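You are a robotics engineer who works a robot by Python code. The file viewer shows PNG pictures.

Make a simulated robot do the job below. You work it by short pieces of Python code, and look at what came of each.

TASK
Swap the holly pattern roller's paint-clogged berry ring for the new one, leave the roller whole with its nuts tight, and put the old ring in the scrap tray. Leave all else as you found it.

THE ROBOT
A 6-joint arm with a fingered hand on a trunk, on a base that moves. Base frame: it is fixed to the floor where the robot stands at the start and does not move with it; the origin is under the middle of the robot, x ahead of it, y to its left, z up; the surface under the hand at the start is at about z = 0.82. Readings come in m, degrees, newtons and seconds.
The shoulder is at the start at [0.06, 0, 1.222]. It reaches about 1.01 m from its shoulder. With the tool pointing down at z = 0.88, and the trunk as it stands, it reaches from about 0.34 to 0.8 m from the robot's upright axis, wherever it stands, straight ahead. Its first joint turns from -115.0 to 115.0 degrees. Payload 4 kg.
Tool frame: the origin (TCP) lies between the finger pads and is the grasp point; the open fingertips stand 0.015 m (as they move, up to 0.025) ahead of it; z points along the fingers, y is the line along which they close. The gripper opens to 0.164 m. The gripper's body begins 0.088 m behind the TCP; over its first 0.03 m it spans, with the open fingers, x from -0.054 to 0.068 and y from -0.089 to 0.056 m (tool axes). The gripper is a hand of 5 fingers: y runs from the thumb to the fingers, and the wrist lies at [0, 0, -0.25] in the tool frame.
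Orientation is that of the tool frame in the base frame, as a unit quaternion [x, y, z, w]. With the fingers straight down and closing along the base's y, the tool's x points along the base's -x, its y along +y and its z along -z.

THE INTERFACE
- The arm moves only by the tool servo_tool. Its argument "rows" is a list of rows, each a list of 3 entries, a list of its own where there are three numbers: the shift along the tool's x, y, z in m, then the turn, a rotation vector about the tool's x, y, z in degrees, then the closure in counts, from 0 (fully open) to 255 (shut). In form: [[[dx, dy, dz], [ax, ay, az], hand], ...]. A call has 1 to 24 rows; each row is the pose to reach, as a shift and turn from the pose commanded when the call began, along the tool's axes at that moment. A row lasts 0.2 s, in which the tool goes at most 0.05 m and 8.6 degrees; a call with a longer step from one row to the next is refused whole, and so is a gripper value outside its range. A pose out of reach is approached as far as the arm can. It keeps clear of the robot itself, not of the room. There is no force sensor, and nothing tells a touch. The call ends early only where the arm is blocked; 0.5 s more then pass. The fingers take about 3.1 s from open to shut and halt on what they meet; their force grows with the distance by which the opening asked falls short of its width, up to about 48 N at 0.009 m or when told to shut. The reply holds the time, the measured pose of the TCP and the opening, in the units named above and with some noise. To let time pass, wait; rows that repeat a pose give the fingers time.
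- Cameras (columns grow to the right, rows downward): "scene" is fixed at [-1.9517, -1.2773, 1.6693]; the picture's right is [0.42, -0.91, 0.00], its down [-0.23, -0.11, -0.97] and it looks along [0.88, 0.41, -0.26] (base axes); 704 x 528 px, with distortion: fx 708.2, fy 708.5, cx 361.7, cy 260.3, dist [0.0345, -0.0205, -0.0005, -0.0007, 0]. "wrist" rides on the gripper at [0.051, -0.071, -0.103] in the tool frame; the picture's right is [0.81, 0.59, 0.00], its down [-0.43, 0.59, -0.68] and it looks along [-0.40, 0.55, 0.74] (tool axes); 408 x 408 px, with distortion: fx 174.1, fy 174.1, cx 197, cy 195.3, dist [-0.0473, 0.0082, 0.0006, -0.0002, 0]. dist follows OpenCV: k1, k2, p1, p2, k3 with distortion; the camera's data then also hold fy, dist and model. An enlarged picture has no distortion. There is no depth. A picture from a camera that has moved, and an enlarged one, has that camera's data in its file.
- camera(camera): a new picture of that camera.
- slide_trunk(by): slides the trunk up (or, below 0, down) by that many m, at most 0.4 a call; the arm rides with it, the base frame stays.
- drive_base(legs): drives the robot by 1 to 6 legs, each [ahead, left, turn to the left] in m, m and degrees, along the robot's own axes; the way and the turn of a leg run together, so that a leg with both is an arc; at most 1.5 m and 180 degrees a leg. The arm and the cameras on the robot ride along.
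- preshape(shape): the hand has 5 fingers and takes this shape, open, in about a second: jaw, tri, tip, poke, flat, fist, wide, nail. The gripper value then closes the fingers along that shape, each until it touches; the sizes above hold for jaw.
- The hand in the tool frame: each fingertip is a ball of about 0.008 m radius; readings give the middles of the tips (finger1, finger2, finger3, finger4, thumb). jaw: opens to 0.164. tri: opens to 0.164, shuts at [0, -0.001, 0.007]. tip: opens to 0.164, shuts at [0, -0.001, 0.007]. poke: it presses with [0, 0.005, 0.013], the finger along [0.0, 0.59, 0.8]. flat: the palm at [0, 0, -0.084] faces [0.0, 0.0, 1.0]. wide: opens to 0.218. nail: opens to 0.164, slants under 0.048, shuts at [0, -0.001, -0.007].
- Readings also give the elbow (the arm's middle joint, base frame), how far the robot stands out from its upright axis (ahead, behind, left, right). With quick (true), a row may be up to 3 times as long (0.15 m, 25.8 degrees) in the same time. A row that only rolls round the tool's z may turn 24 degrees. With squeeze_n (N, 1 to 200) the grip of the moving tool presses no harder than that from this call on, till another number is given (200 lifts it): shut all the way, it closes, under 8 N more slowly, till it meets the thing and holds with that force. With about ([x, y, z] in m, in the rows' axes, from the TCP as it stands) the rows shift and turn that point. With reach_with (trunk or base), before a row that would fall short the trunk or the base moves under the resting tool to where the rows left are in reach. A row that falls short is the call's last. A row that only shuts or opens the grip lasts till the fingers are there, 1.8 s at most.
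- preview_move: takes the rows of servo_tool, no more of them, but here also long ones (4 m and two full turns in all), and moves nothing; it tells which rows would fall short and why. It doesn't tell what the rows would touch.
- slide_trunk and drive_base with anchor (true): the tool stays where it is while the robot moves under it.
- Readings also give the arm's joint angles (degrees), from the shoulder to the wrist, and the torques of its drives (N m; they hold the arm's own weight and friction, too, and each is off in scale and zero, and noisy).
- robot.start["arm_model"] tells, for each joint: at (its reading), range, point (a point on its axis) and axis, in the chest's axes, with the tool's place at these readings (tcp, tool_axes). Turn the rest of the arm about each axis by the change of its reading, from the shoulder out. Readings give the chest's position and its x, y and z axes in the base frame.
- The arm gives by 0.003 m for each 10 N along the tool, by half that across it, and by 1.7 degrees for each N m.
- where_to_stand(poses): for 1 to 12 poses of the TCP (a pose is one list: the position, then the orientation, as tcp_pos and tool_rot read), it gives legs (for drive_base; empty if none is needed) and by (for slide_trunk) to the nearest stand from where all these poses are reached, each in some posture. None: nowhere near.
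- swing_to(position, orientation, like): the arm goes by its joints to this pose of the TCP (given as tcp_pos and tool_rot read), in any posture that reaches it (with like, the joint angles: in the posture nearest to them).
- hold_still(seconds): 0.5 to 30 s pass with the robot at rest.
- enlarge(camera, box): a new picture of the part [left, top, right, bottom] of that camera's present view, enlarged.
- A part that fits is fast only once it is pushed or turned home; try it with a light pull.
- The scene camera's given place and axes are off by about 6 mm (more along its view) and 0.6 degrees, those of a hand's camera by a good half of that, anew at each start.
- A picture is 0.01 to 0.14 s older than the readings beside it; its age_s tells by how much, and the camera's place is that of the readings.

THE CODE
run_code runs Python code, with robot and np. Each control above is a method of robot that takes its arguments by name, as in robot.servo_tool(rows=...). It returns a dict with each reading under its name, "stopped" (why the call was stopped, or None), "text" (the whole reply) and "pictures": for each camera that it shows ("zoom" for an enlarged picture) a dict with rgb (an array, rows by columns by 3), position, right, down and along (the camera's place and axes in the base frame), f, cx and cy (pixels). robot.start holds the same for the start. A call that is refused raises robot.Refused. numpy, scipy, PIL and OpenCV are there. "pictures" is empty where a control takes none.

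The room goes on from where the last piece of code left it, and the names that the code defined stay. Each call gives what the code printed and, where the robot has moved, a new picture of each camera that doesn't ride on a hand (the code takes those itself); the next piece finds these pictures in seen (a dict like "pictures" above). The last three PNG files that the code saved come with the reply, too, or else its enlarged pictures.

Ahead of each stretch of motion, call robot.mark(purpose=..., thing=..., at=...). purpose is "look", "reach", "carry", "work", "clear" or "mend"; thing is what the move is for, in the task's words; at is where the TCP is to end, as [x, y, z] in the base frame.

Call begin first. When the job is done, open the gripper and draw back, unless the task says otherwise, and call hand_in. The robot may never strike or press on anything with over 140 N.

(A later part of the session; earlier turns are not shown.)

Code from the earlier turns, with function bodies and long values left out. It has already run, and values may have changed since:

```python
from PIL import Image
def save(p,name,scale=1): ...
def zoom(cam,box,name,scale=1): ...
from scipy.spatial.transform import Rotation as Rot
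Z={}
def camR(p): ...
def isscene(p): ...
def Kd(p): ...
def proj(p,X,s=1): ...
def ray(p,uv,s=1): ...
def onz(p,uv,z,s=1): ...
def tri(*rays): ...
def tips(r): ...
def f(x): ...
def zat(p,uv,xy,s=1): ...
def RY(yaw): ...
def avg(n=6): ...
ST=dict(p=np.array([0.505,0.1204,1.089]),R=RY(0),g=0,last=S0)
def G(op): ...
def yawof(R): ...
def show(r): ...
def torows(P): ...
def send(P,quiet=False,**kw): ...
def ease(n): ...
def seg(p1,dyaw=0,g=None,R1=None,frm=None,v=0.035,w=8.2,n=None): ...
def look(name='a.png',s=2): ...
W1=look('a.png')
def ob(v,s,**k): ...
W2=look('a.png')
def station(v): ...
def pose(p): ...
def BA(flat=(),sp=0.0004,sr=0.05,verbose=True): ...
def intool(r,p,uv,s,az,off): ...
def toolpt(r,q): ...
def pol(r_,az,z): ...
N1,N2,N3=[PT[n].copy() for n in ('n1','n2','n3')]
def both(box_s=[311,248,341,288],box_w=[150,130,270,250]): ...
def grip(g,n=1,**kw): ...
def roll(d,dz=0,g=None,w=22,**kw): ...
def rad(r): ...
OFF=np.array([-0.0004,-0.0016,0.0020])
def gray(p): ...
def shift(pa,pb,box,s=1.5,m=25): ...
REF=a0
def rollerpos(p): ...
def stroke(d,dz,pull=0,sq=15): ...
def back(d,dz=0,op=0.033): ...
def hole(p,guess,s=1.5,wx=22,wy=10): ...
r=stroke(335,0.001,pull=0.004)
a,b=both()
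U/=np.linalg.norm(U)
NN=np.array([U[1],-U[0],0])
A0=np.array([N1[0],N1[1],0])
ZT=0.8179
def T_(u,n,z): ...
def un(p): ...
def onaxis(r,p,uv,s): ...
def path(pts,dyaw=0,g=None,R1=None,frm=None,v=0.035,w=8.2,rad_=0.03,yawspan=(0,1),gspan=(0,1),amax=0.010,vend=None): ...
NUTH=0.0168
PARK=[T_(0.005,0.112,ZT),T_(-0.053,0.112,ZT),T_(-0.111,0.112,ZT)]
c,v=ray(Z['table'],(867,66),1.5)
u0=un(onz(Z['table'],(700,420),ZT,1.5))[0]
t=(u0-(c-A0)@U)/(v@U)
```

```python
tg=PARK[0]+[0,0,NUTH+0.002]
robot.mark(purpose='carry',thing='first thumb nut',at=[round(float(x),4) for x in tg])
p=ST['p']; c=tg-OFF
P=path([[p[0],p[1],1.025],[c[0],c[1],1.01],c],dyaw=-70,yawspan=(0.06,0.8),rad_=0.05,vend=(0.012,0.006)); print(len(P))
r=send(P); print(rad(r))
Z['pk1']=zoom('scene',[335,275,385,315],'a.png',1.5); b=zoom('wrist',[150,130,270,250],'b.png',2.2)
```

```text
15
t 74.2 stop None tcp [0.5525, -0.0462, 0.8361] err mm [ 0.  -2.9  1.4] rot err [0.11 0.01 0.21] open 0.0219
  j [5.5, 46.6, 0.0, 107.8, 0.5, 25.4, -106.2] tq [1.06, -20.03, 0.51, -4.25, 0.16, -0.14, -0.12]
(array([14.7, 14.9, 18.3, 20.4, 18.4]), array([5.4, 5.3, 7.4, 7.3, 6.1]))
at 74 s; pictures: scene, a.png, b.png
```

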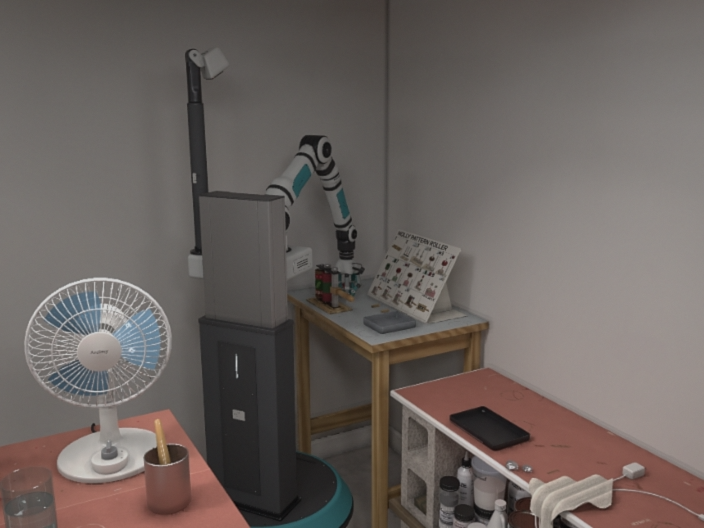

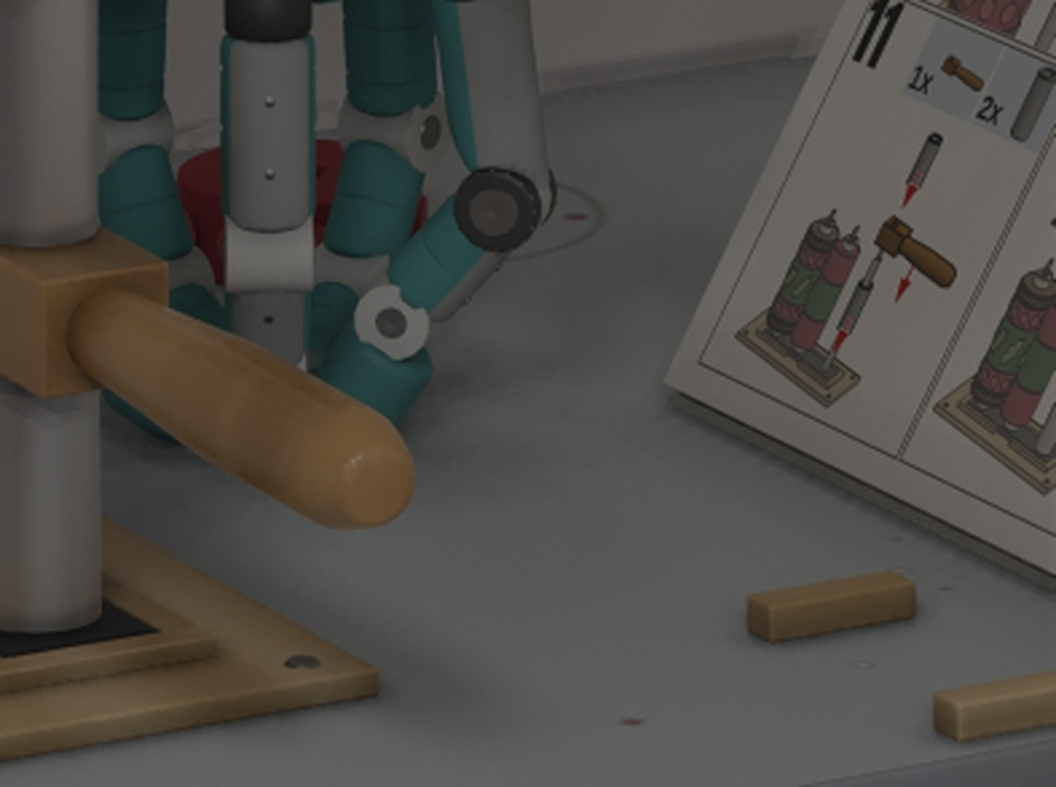

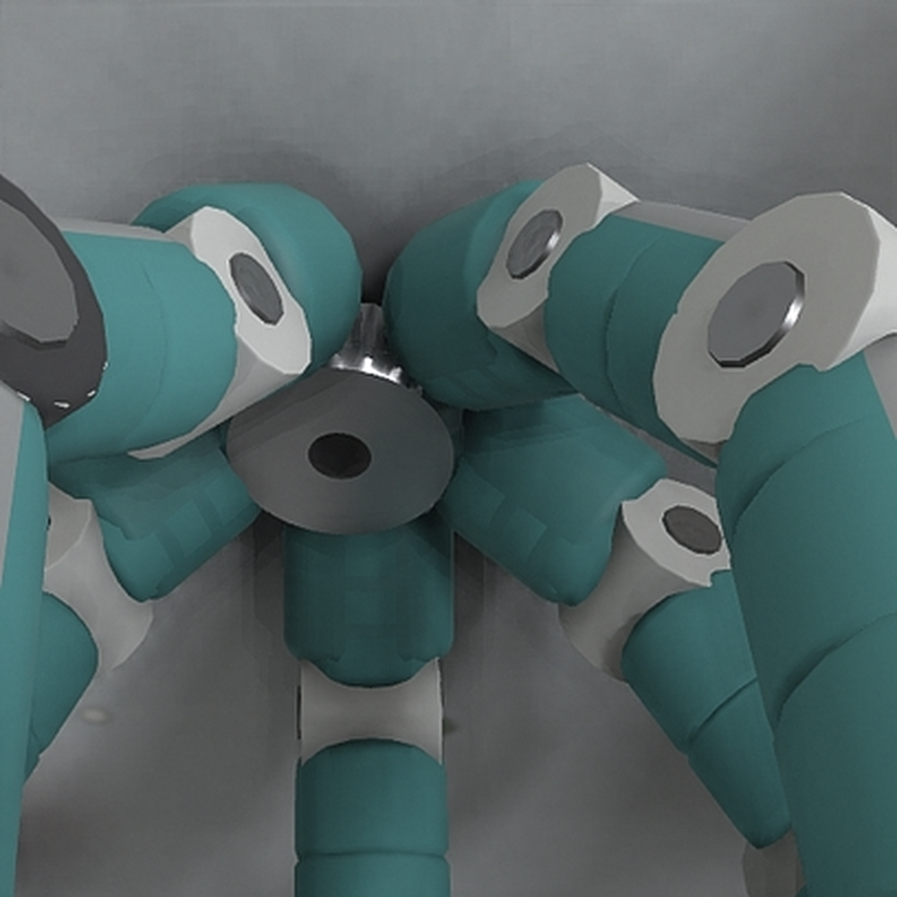

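```python
r=send(seg(ST['p']+[0,0,-0.0015],n=1)); print(rad(r))
b=zoom('wrist',[150,130,270,250],'c.png',2.2)
robot.mark(purpose='clear',thing='first thumb nut',at=[0.552,-0.045,0.837])
r=grip(G(0.040)); print(rad(r))
Z['pk1']=zoom('scene',[335,275,385,315],'a.png',1.5); b=zoom('wrist',[150,130,270,250],'b.png',2.2)
```

```text
t 74.9 stop None tcp [0.5526, -0.0461, 0.8358] err mm [ 0.1 -2.8  2.6] rot err [ 0.12 -0.1   0.21] open 0.0217
  j [5.5, 46.7, 0.0, 107.8, 0.5, 25.3, -106.2] tq [0.72, -19.42, 0.85, -3.7, 0.2, -0.22, -0.09]
(array([14.7, 15.2, 18.5, 20.4, 18.4]), array([5.4, 5.9, 5.9, 7.3, 6.1]))
t 76.6 stop None tcp [0.5528, -0.0476, 0.8344] err mm [ 0.3 -4.3  1.2] rot err [0.11 0.01 0.21] open 0.0389
  j [5.5, 46.9, 0.0, 107.7, 0.4, 25.3, -106.1] tq [1.09, -21.26, 0.98, -4.44, 0.33, -0.15, -0.12]
(array([17.4, 17.4, 18.7, 21.3, 21.2]), array([2. , 1.5, 3.4, 2.1, 2.4]))
at 77 s; pictures: scene, c.png, a.png, b.png
```

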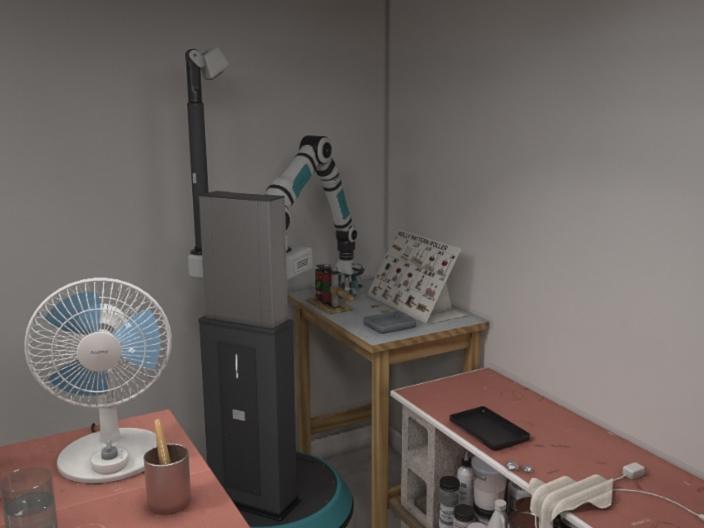

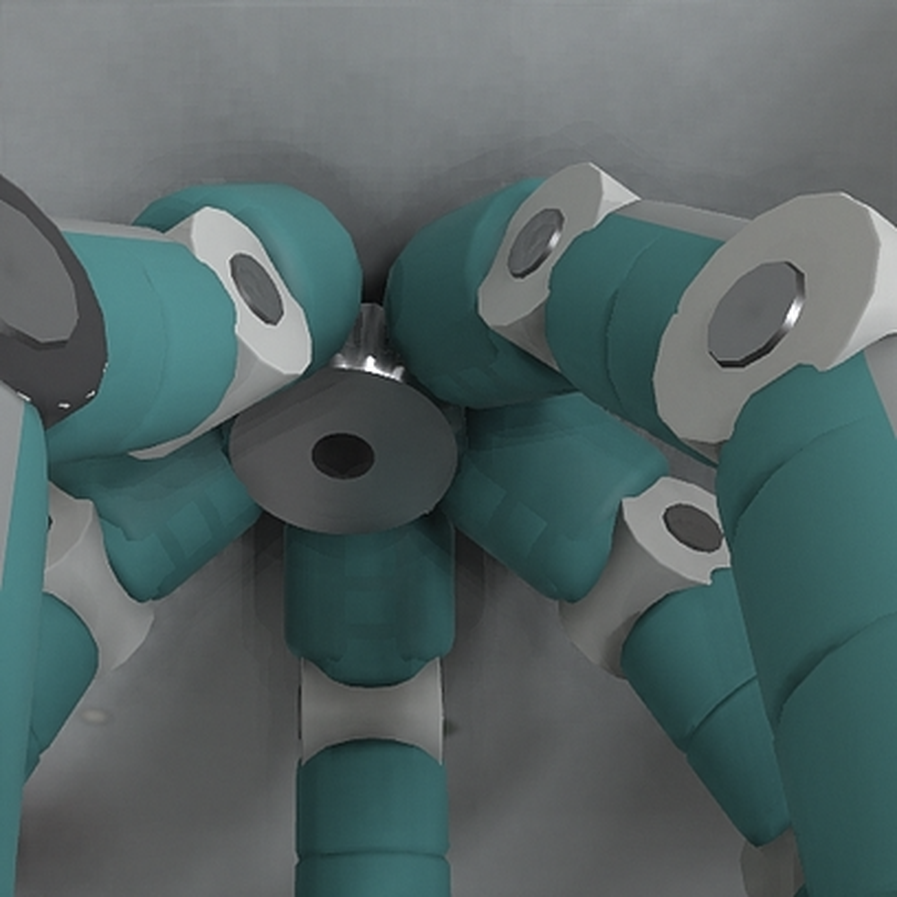

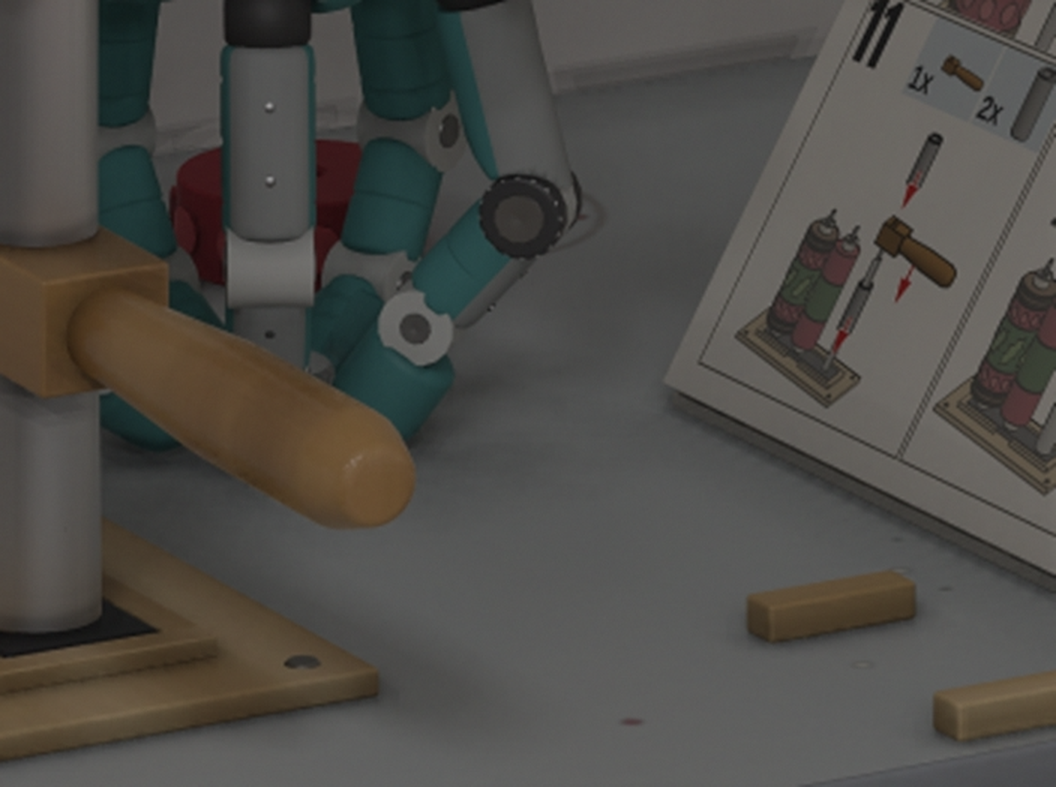

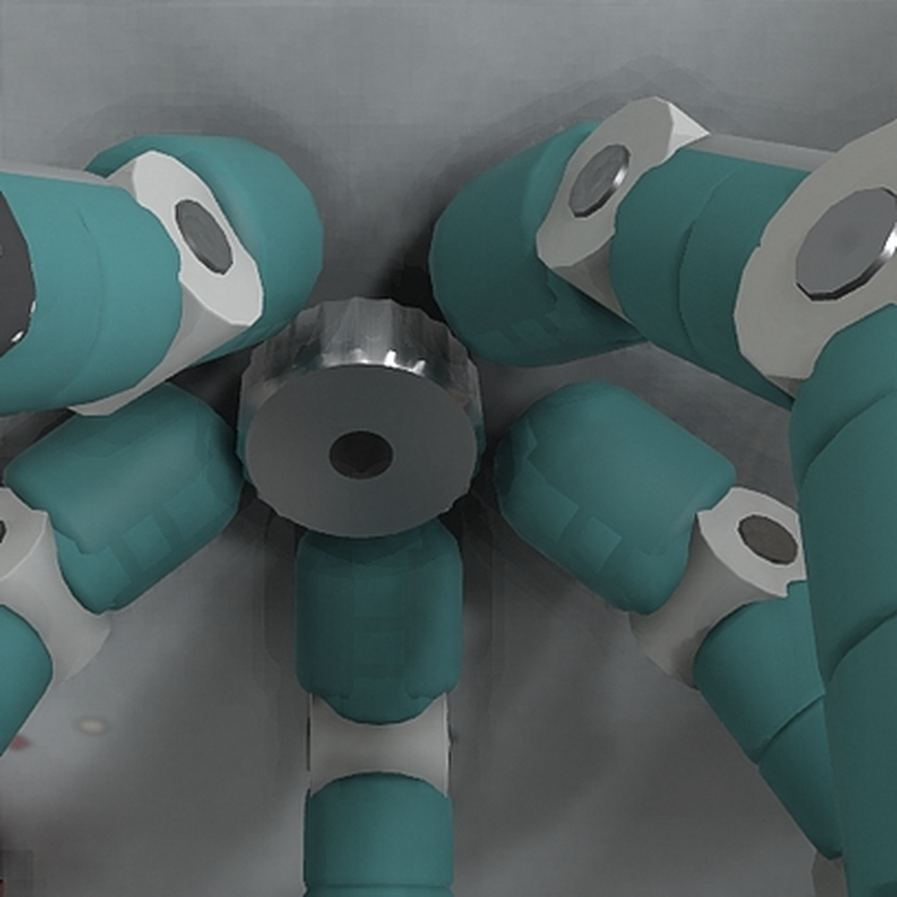

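```python
NUTPOS={}
NUTPOS[1]=onz(b,(361,455),ZT+NUTH,2.2); print(NUTPOS[1])
tg=np.array([N2[0]+0.0002,N2[1]-0.0004,0.9843-0.004+0.006])
robot.mark(purpose='reach',thing='middle thumb nut',at=[round(float(x),4) for x in tg])
p=ST['p']; c=tg-OFF
P=[(p,ST['R'],G(0.048))]
P+=path([[p[0],p[1],1.025],[c[0],c[1],1.035],c+[0,0,0.025]],dyaw=-160,yawspan=(0.42,1),g=G(0.036),gspan=(0.3,0.6),rad_=0.05,frm=P[-1]); print(len(P))
r=send(P); print(rad(r))
a,b=both(box_w=[150,90,290,230]); w=look('c.png')
```

```text
[ 0.552  -0.0479  0.8347]
28
t 83.5 stop None tcp [0.4277, -0.0263, 1.0117] err mm [-0.8 -1.6  2.4] rot err [-0.03  0.11 -0.34] open 0.0386
  j [4.3, 9.3, 0.0, 134.1, 0.0, 36.5, 55.9] tq [1.1, -12.14, 0.75, -5.9, 0.2, 0.02, -0.08]
(array([26.1, 25.9, 25.7, 27.4, 26.3]), array([6.3, 6.2, 6.3, 5.9, 6.2]))
at 84 s; pictures: scene, a.png, b.png, c.png
```

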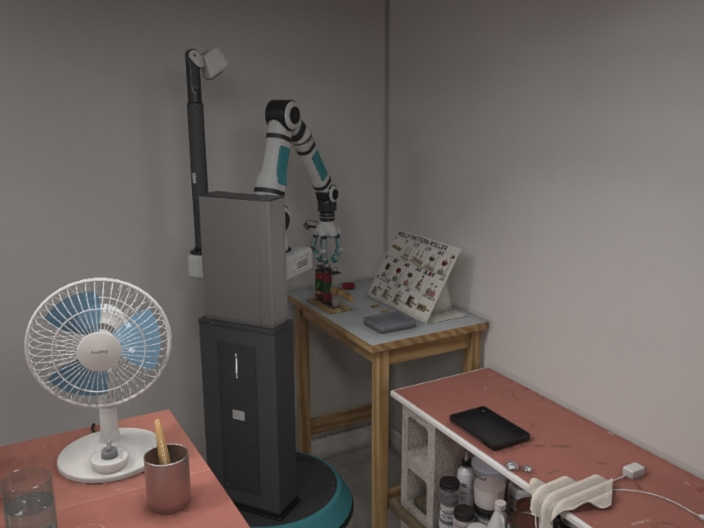

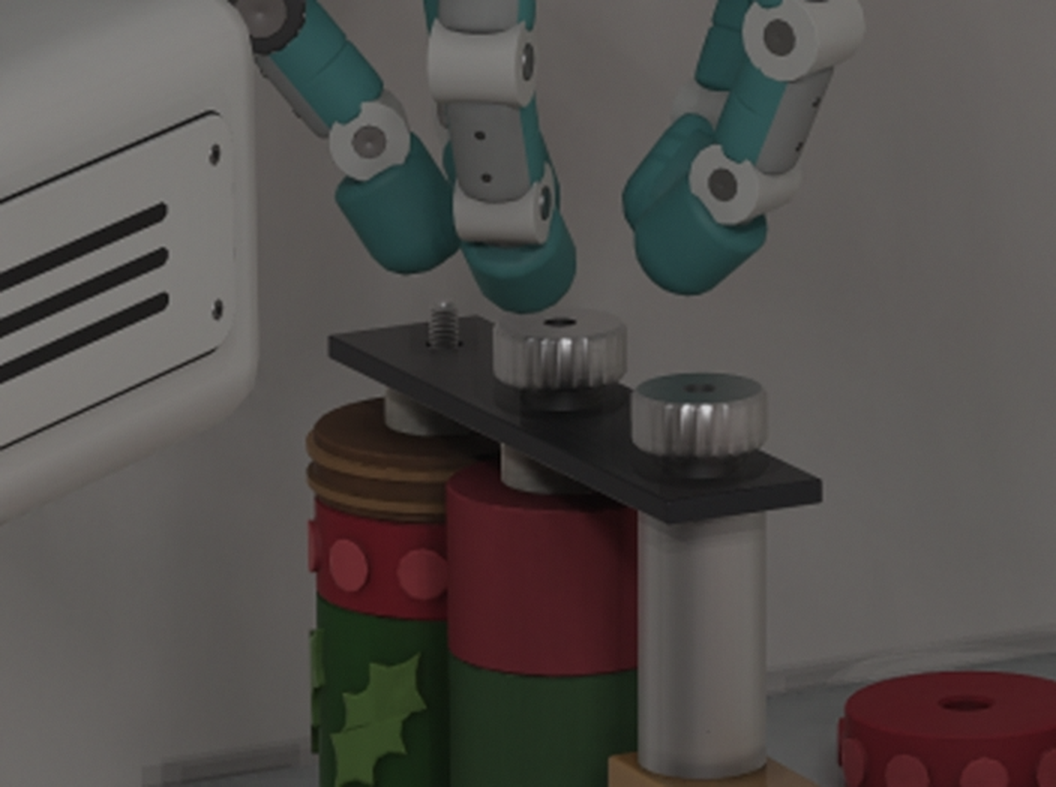

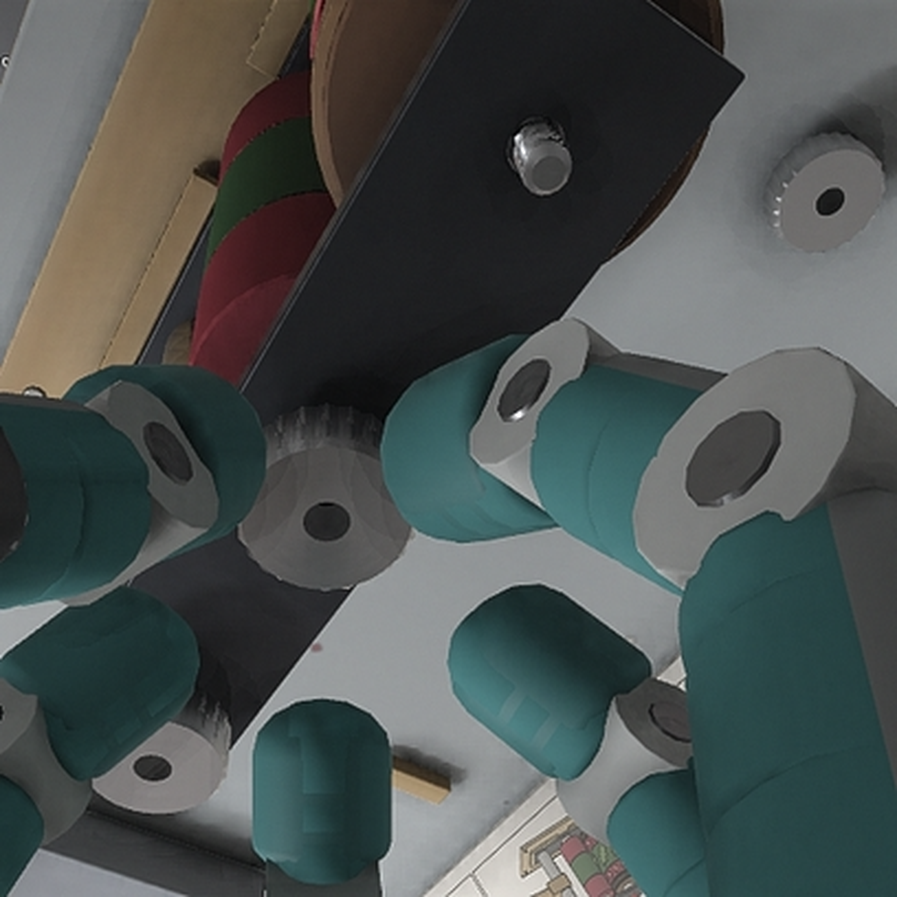

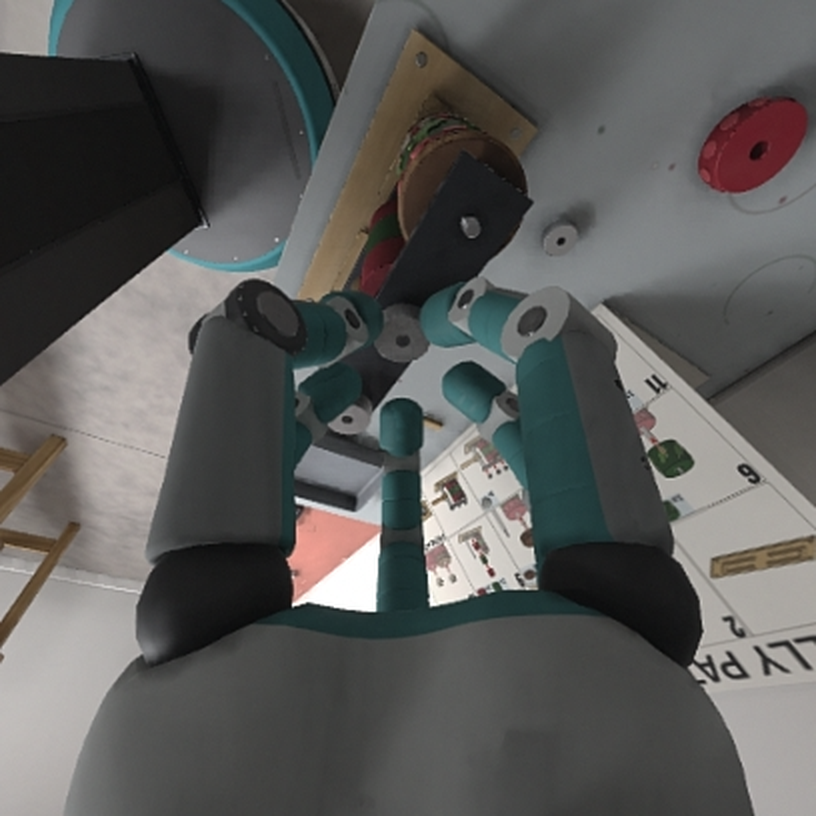

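```python
print(onz(b,(327,521),0.9843,2.2),N2,onz(b,(152,767),0.9843,2.2),N3)
print('stud',tri(ray(b,(547,173),2.2),ray(a,(444,303),1.5)),'nut1',onz(b,(829,201),ZT+NUTH,2.2))
Z['w3']=b
r=send(seg(tg-OFF,g=G(0.034),n=3)); print(rad(r))
a,b=both(); Image.open('b.png').save('c.png'); print(onaxis(r,b,(375,436),2.2))
robot.mark(purpose='work',thing='middle thumb nut',at=[round(float(x),4) for x in tg])
r=stroke(222,0.0006,sq=30)
a,b=both(); print(rollerpos(a))
```

```text
[ 0.428  -0.0262  0.9843] [ 0.4279 -0.0259  0.9843] [ 0.3929 -0.0743  0.9843] [ 0.3932 -0.0745  0.9843]
stud (array([0.4581, 0.0159, 0.9766]), [0.0004, 0.0004]) nut1 [ 0.5539 -0.0474  0.8347]
t 84.6 stop None tcp [0.4281, -0.0268, 0.9854] err mm [-0.4 -2.1  1.1] rot err [ 0.03 -0.11 -0.09] open 0.0361
  j [4.3, 13.0, 0.0, 134.5, 0.1, 32.3, 55.7] tq [0.74, -13.27, 0.77, -5.09, 0.25, -0.05, -0.14]
(array([24.8, 24.9, 24.4, 22.7, 25.6]), array([6.5, 5.8, 5.6, 6.1, 5.7]))
(array([-0.0004, -0.0003,  0.002 ]), [0.0005, 0.0005])
t 88.3 stop None tcp [0.4288, -0.0257, 0.9861] err mm [ 0.3 -1.   1.2] rot err [ 0.07 -0.09  0.43] open 0.0221
  j [4.4, 13.2, 0.0, 134.4, 0.3, 32.3, -167.0] tq [1.65, -13.35, 0.65, -6.11, -0.14, -0.03, -0.04]
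(array([17.8, 17.6, 17.8, 17.2, 17.7]), array([5.4, 5.6, 4.6, 6.4, 4.2]))
{'pat': array([-0.03, -0.09,  0.99]), 'bar': array([0.52, 0.02, 1.  ])}
at 88 s; pictures: scene, c.png, a.png, b.png
```

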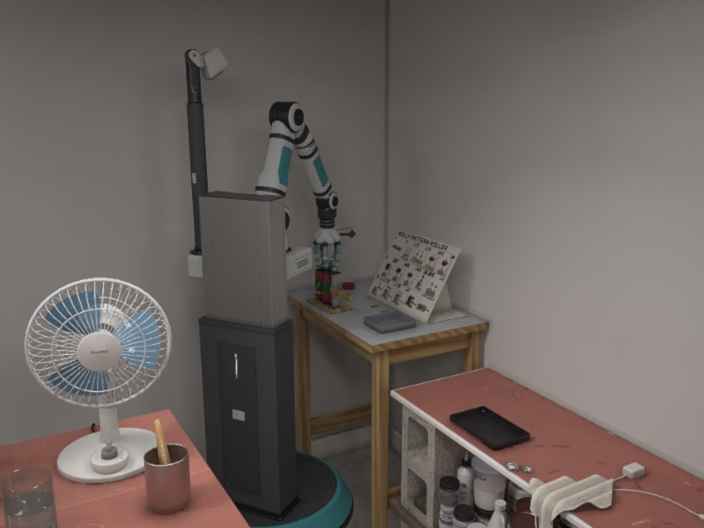

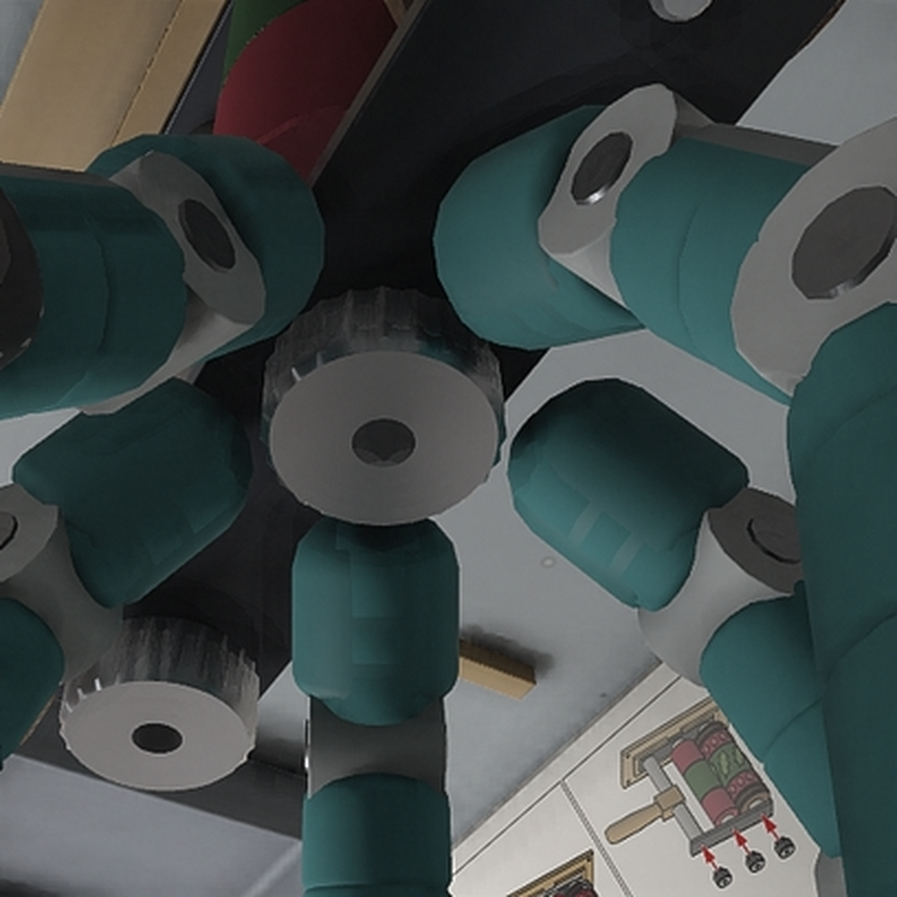

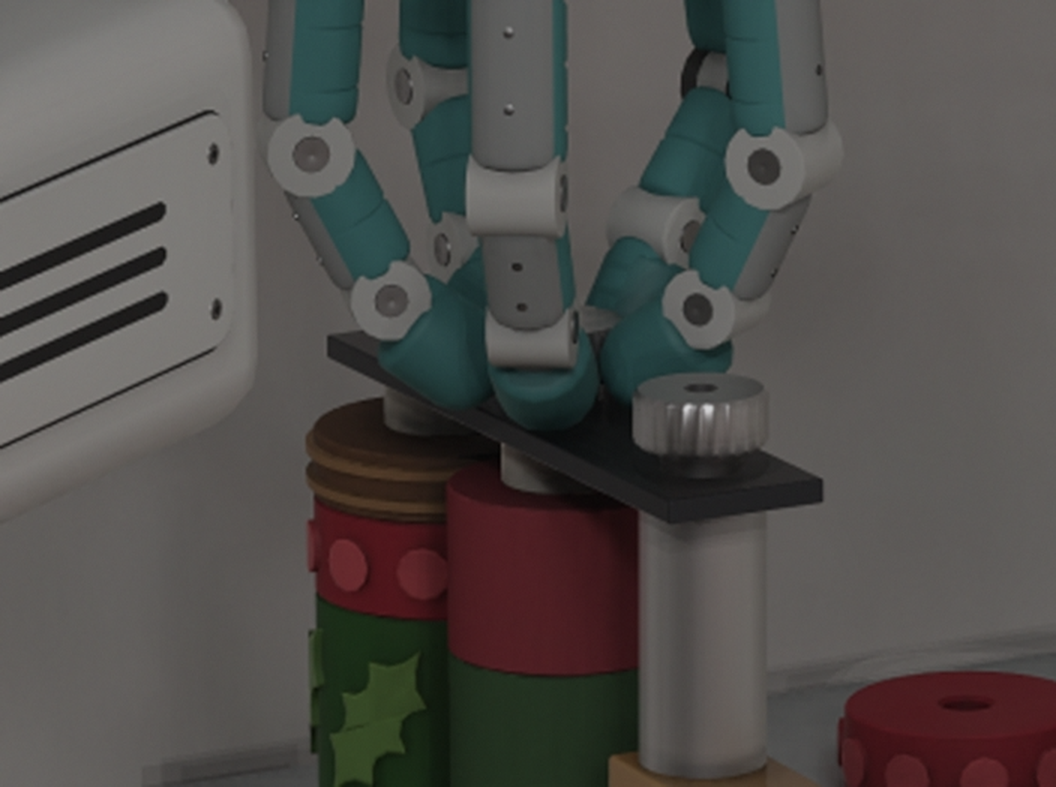

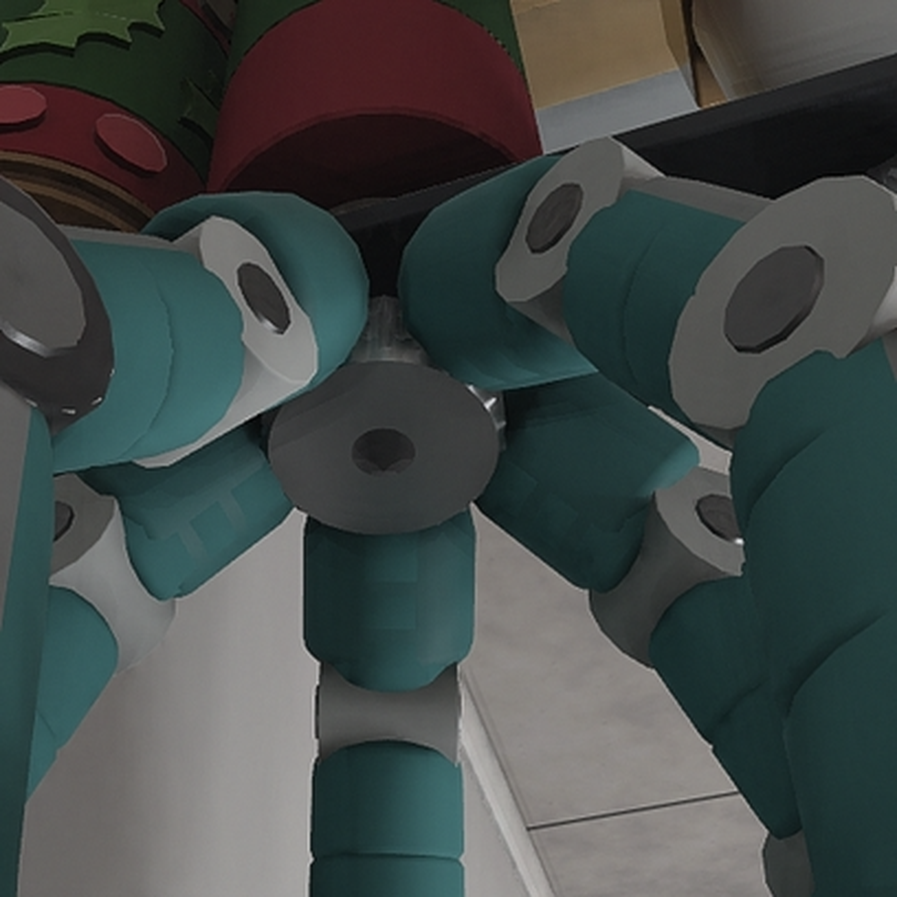

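```python
r=back(-335,dz=0.0003,op=0.035)
a,b=both(); Image.open('a.png').save('c.png'); print(hole(a,(560,319)),hole(REF,(560,322)))
for i in range(3):
    r=stroke(335,0.00093)
    r=back(-335,op=0.035)
    a,b=both(); print(hole(a,(560,314.5-4.7*i)),rollerpos(a))
```

```text
t 93.5 stop None tcp [0.4278, -0.0269, 0.9869] err mm [-0.7 -2.2  1.7] rot err [ 0.09 -0.08  0.13] open 0.0352
  j [4.4, 12.9, 0.0, 134.3, 0.2, 32.7, 168.3] tq [1.19, -12.9, 0.71, -5.64, 0.14, -0.02, -0.06]
(array([25.4, 24.2, 24.1, 25.1, 26.2]), array([5.8, 7.7, 6. , 7.7, 7.2]))
[564.5 319.7] [557.4 321.3]
t 98.1 stop None tcp [0.4273, -0.0266, 0.987] err mm [-1.2 -1.9  0.9] rot err [ 0.07 -0.09  0.27] open 0.0206
  j [4.4, 12.8, 0.0, 134.5, 0.3, 32.5, -166.8] tq [0.04, -13.36, 0.75, -6.1, 0.43, -0.23, -0.12]
(array([17.7, 16.9, 17.7, 18.6, 17.8]), array([6. , 6.6, 5.3, 7.4, 5.8]))
t 103.1 stop None tcp [0.4294, -0.0276, 0.9866] err mm [ 0.9 -2.9  0.5] rot err [0.08 0.09 0.06] open 0.0351
  j [4.4, 12.9, 0.0, 134.2, 0.1, 33.0, 168.5] tq [0.63, -12.84, 0.99, -5.67, 0.14, 0.02, -0.13]
(array([26.2, 24.9, 25.4, 27. , 25.9]), array([6.6, 7.5, 6.3, 7.4, 6.1]))
[563.5 315.3] {'pat': array([ 0.14, -0.11,  0.99]), 'bar': array([ 0.37, -0.  ,  1.  ])}
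t 107.8 stop None tcp [0.4294, -0.0275, 0.9867] err mm [ 0.9 -2.8 -0.4] rot err [-0.13  0.19  0.18] open 0.0211
  j [4.2, 12.9, 0.0, 134.2, -0.3, 33.0, -166.1] tq [0.55, -13.41, 0.7, -5.46, 0.25, -0.23, -0.09]
(array([17.5, 17.6, 17.5, 17.4, 18. ]), array([6.2, 6. , 6.4, 7. , 6.2]))
t 112.8 stop None tcp [0.429, -0.0278, 0.989] err mm [ 0.5 -3.1  1.9] rot err [ 0.07  0.25 -0.19] open 0.0369
  j [4.4, 12.8, 0.0, 134.1, 0.2, 33.3, 168.8] tq [0.42, -13.25, 0.69, -5.6, 0.15, 0.0, -0.13]
(array([25.3, 26.4, 25.2, 25.3, 25.7]), array([5.5, 6.3, 5.5, 6.1, 6.1]))
[564.1 310.4] {'pat': array([ 0.16, -0.11,  0.99]), 'bar': array([ 0.37, -0.  ,  1.  ])}
t 117.5 stop None tcp [0.4287, -0.0276, 0.9892] err mm [ 0.2 -2.9  1.2] rot err [-0.07  0.09  0.02] open 0.0234
  j [4.3, 12.7, 0.0, 134.3, 0.1, 33.2, -166.4] tq [0.95, -12.89, 0.76, -6.08, -0.04, -0.08, -0.11]
(array([17.7, 17.8, 18. , 19.4, 19. ]), array([5.3, 6. , 5. , 6.5, 5. ]))
t 122.5 stop None tcp [0.4273, -0.0278, 0.9905] err mm [-1.2 -3.1  2.5] rot err [ 0.08  0.09 -0.11] open 0.0347
  j [4.4, 12.6, 0.0, 134.4, 0.1, 33.1, 168.6] tq [1.43, -13.47, 0.52, -5.07, 0.19, 0.0, -0.13]
(array([25.4, 24.6, 25.6, 25.4, 25.2]), array([6.7, 6.6, 5.7, 7.2, 5.7]))
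[562.1 306.3] {'pat': array([ 0.14, -0.11,  0.99]), 'bar': array([ 0.38, -0.01,  1.  ])}
at 123 s; pictures: scene, c.png, a.png, b.png
```

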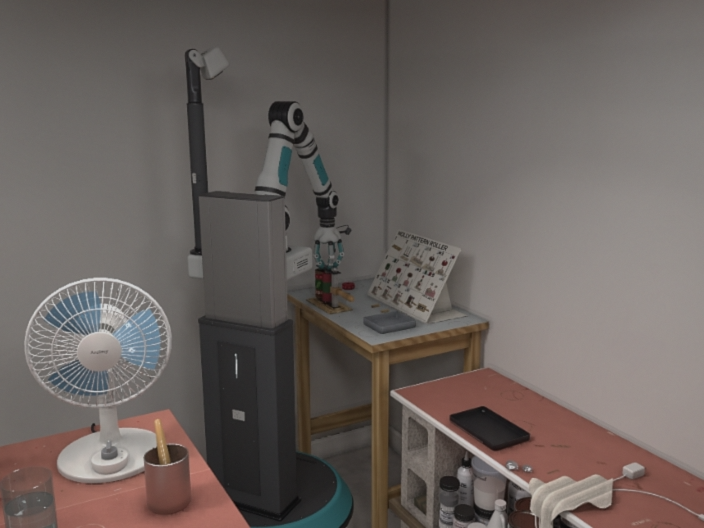

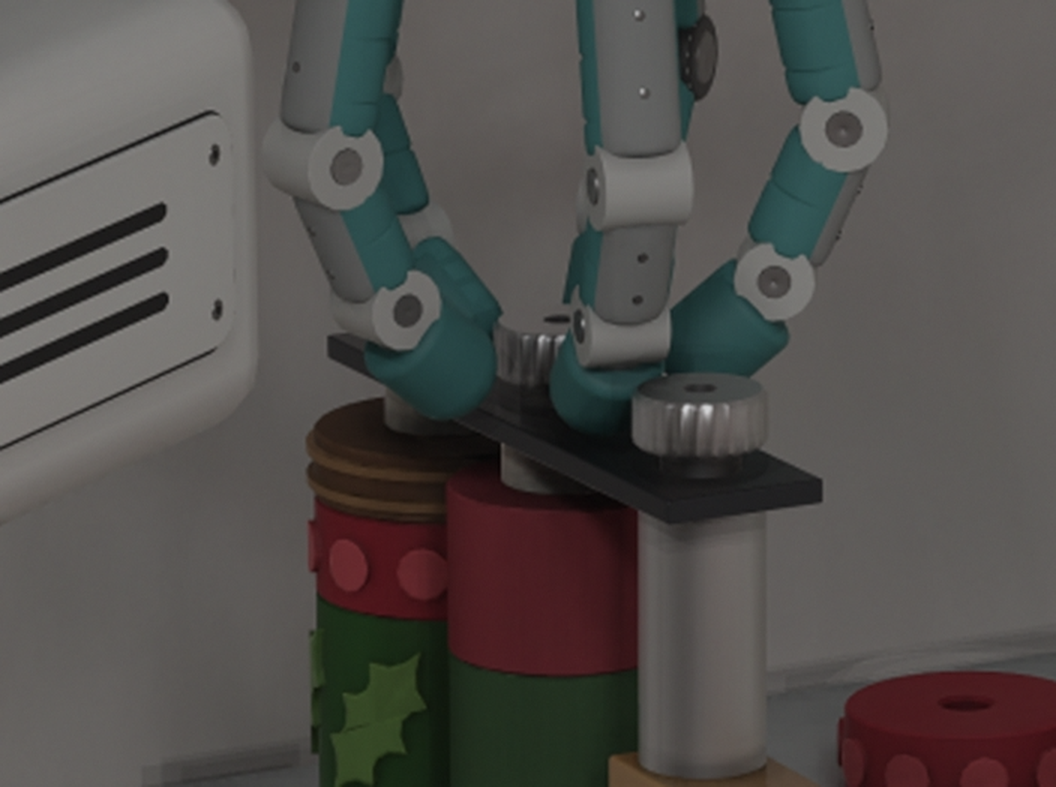

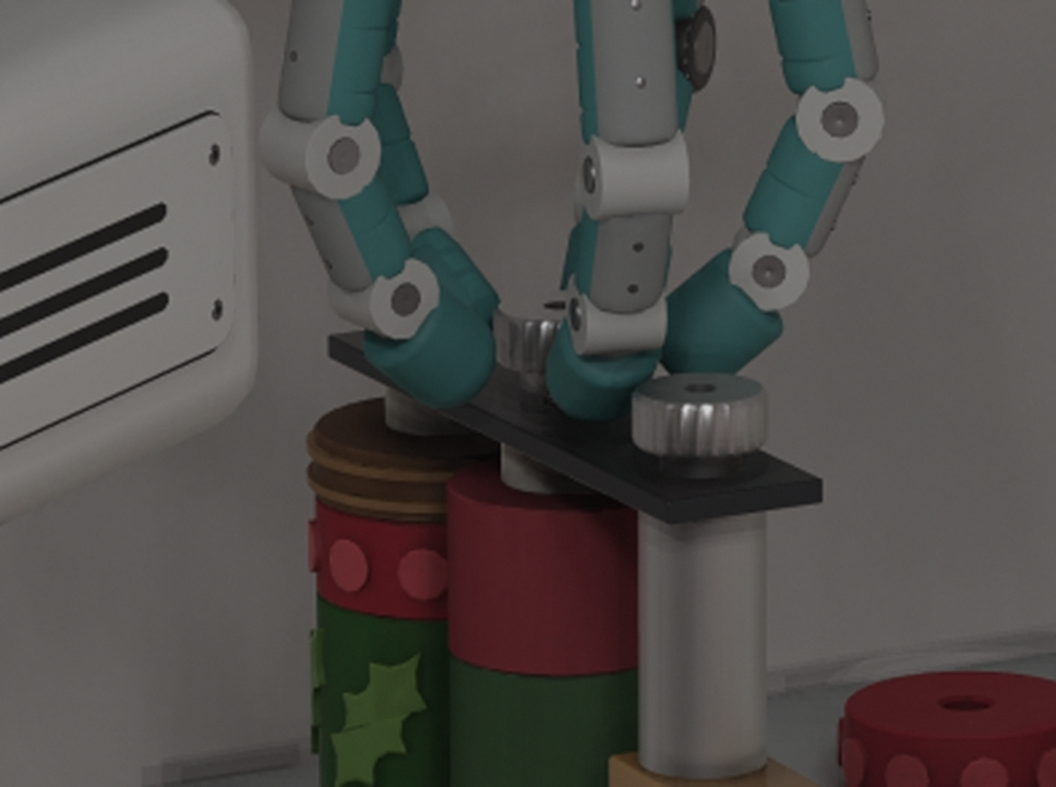

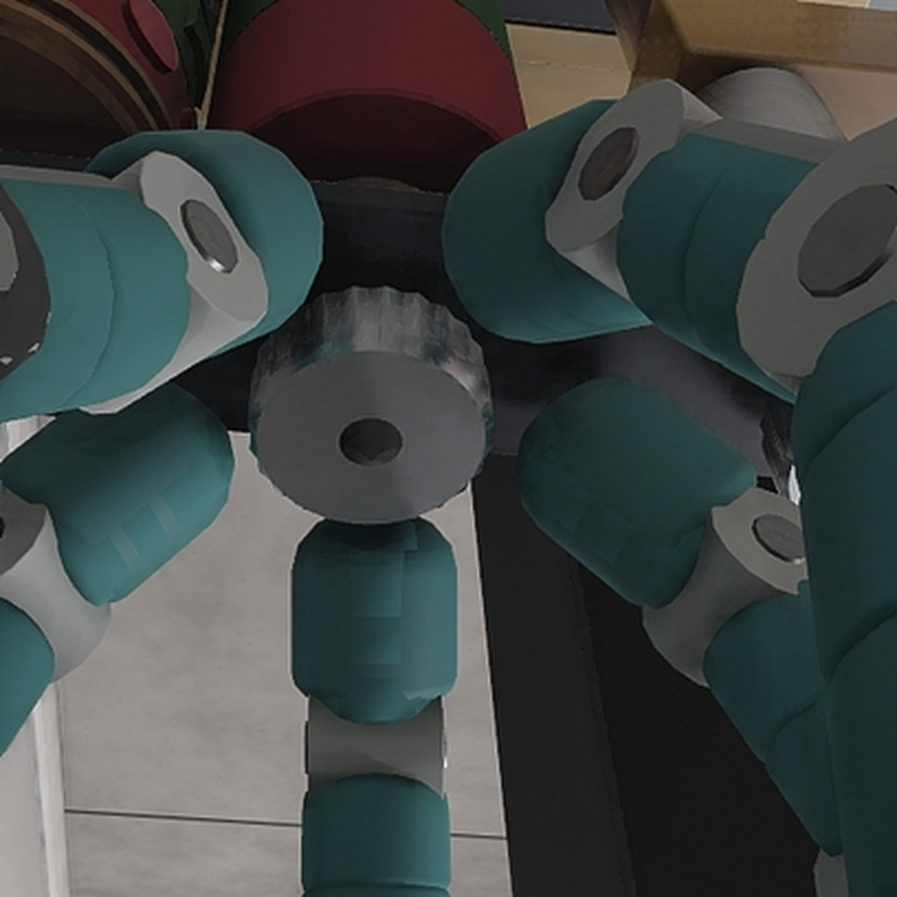

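```python
def stroke2(d,dz,pull=0,op=0.021,sq=200):
    P=[(ST['p'],ST['R'],G(op))]; P+=seg(ST['p']+[0,0,dz],dyaw=d,w=22,frm=P[-1])
    if pull: P+=seg(P[-1][0]+[0,0,pull],frm=P[-1],n=1)
    r=send(P,squeeze_n=sq); print(rad(r)); return r
r=stroke2(335,0.001,pull=0.004)
a,b=both(); print(rollerpos(a))
```

```text
t 127.6 stop None tcp [0.4271, -0.0262, 0.9941] err mm [-1.4 -1.5  1.1] rot err [ 0.16 -0.03  0.02] open 0.0266
  j [4.3, 11.9, 0.0, 134.3, 0.2, 33.8, -166.5] tq [0.68, -12.38, 0.66, -5.94, 0.26, -0.01, -0.04]
(array([14.4, 13.8, 15.4, 17. , 16.1]), array([3.4, 3.6, 3.5, 3.5, 4.2]))
{'pat': array([-0.04, -0.15,  0.99]), 'bar': array([ 0.37, -0.  ,  1.  ])}
at 128 s; pictures: scene, a.png, b.png
```

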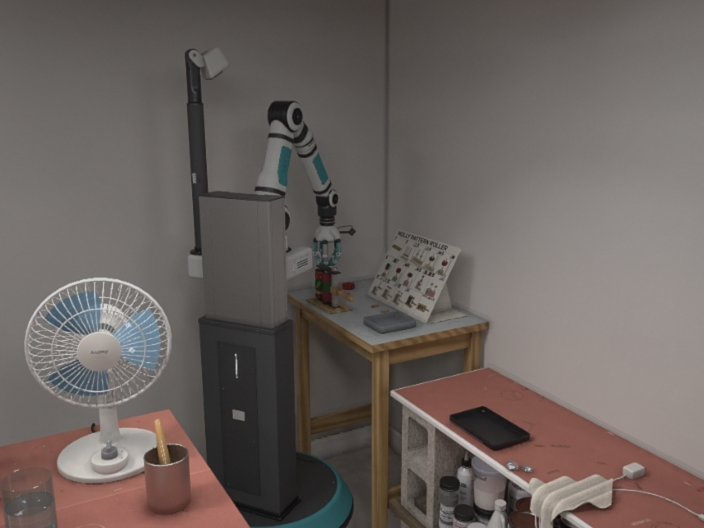

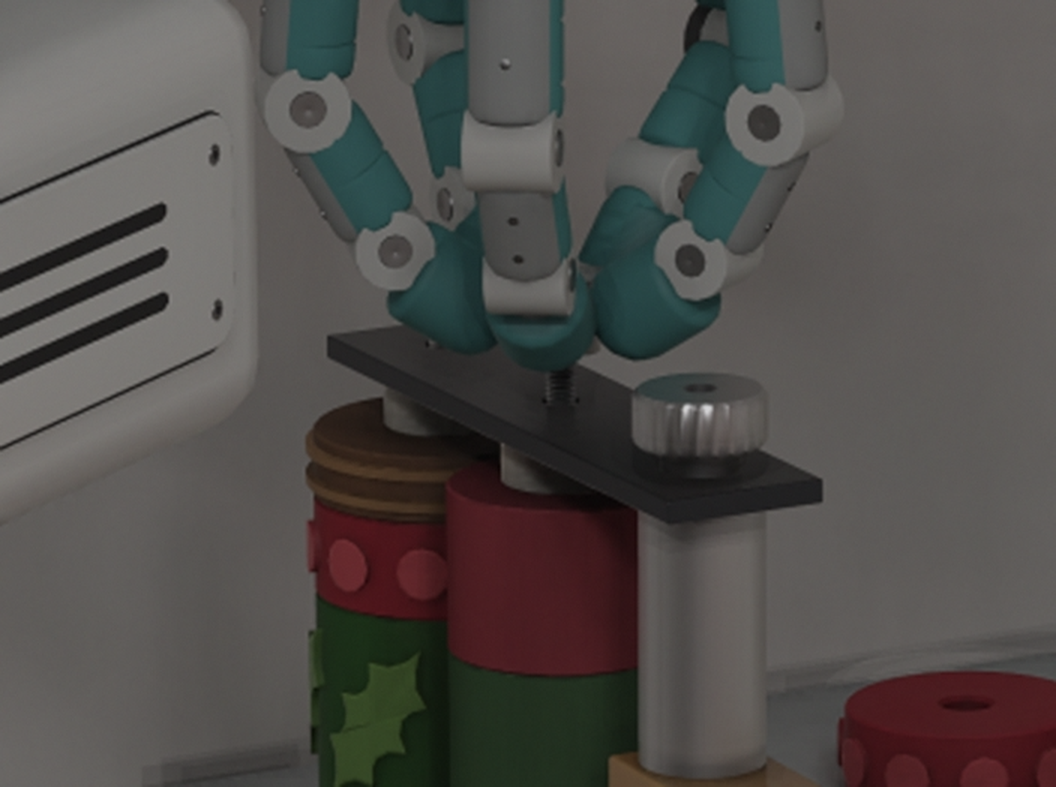

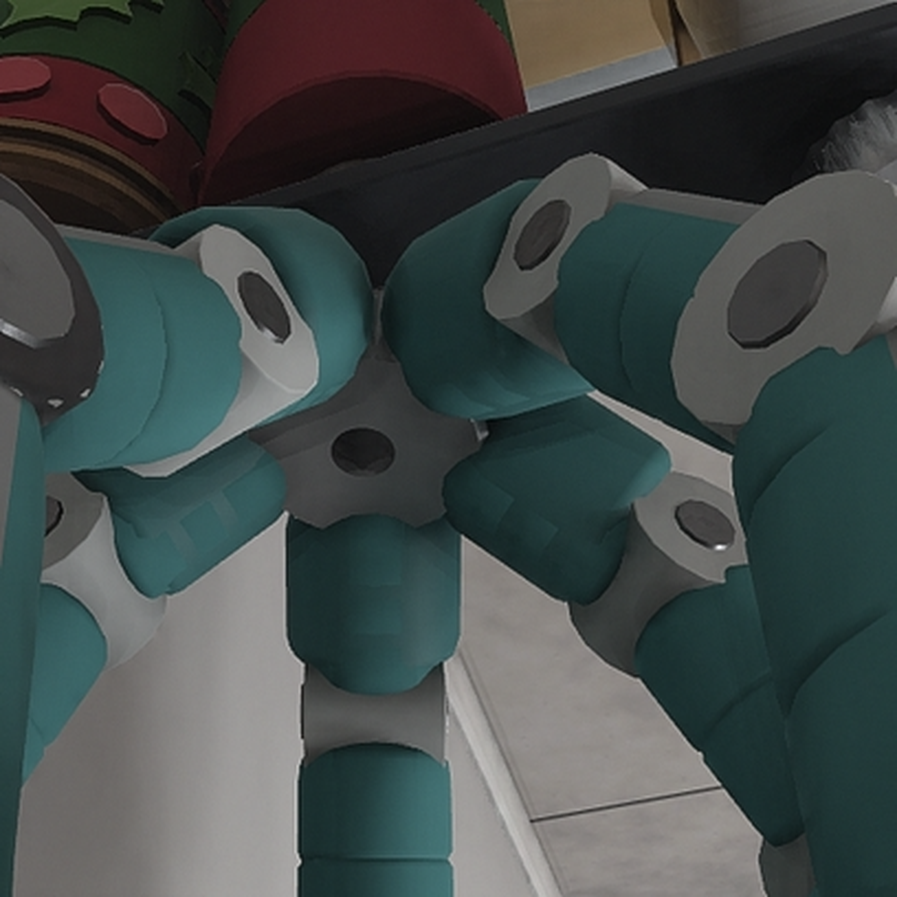

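```python
print(onaxis(r,b,(362,451),2.2))
OFFT=np.array([0.0,-0.003,0.0014])
tg=PARK[1]+[0,0,0.0178]
robot.mark(purpose='carry',thing='middle thumb nut',at=[round(float(x),4) for x in tg])
p=ST['p']; c=tg-OFFT
P=path([[p[0],p[1],1.025],[c[0],c[1],1.01],c],dyaw=-70,yawspan=(0.06,0.8),rad_=0.05,vend=(0.012,0.006)); print(len(P))
r=send(P); print(rad(r))
Z['pk2']=zoom('scene',[335,275,385,315],'a.png',1.5); b=zoom('wrist',[150,130,270,250],'b.png',2.2)
```

```text
(array([-0.0007, -0.0005,  0.0011]), [0.0008, 0.0008])
15
t 131.1 stop None tcp [0.5185, -0.0927, 0.8357] err mm [ 0.2 -3.6  1.4] rot err [0.   0.   0.06] open 0.0265
  j [11.5, 44.7, 0.0, 112.8, 0.3, 22.4, -103.9] tq [0.74, -20.25, 1.01, -3.99, 0.2, -0.15, -0.13]
(array([14.4, 15.3, 15.4, 15.7, 16.1]), array([4.4, 3.8, 3.5, 3.9, 4.2]))
at 131 s; pictures: scene, a.png, b.png
```

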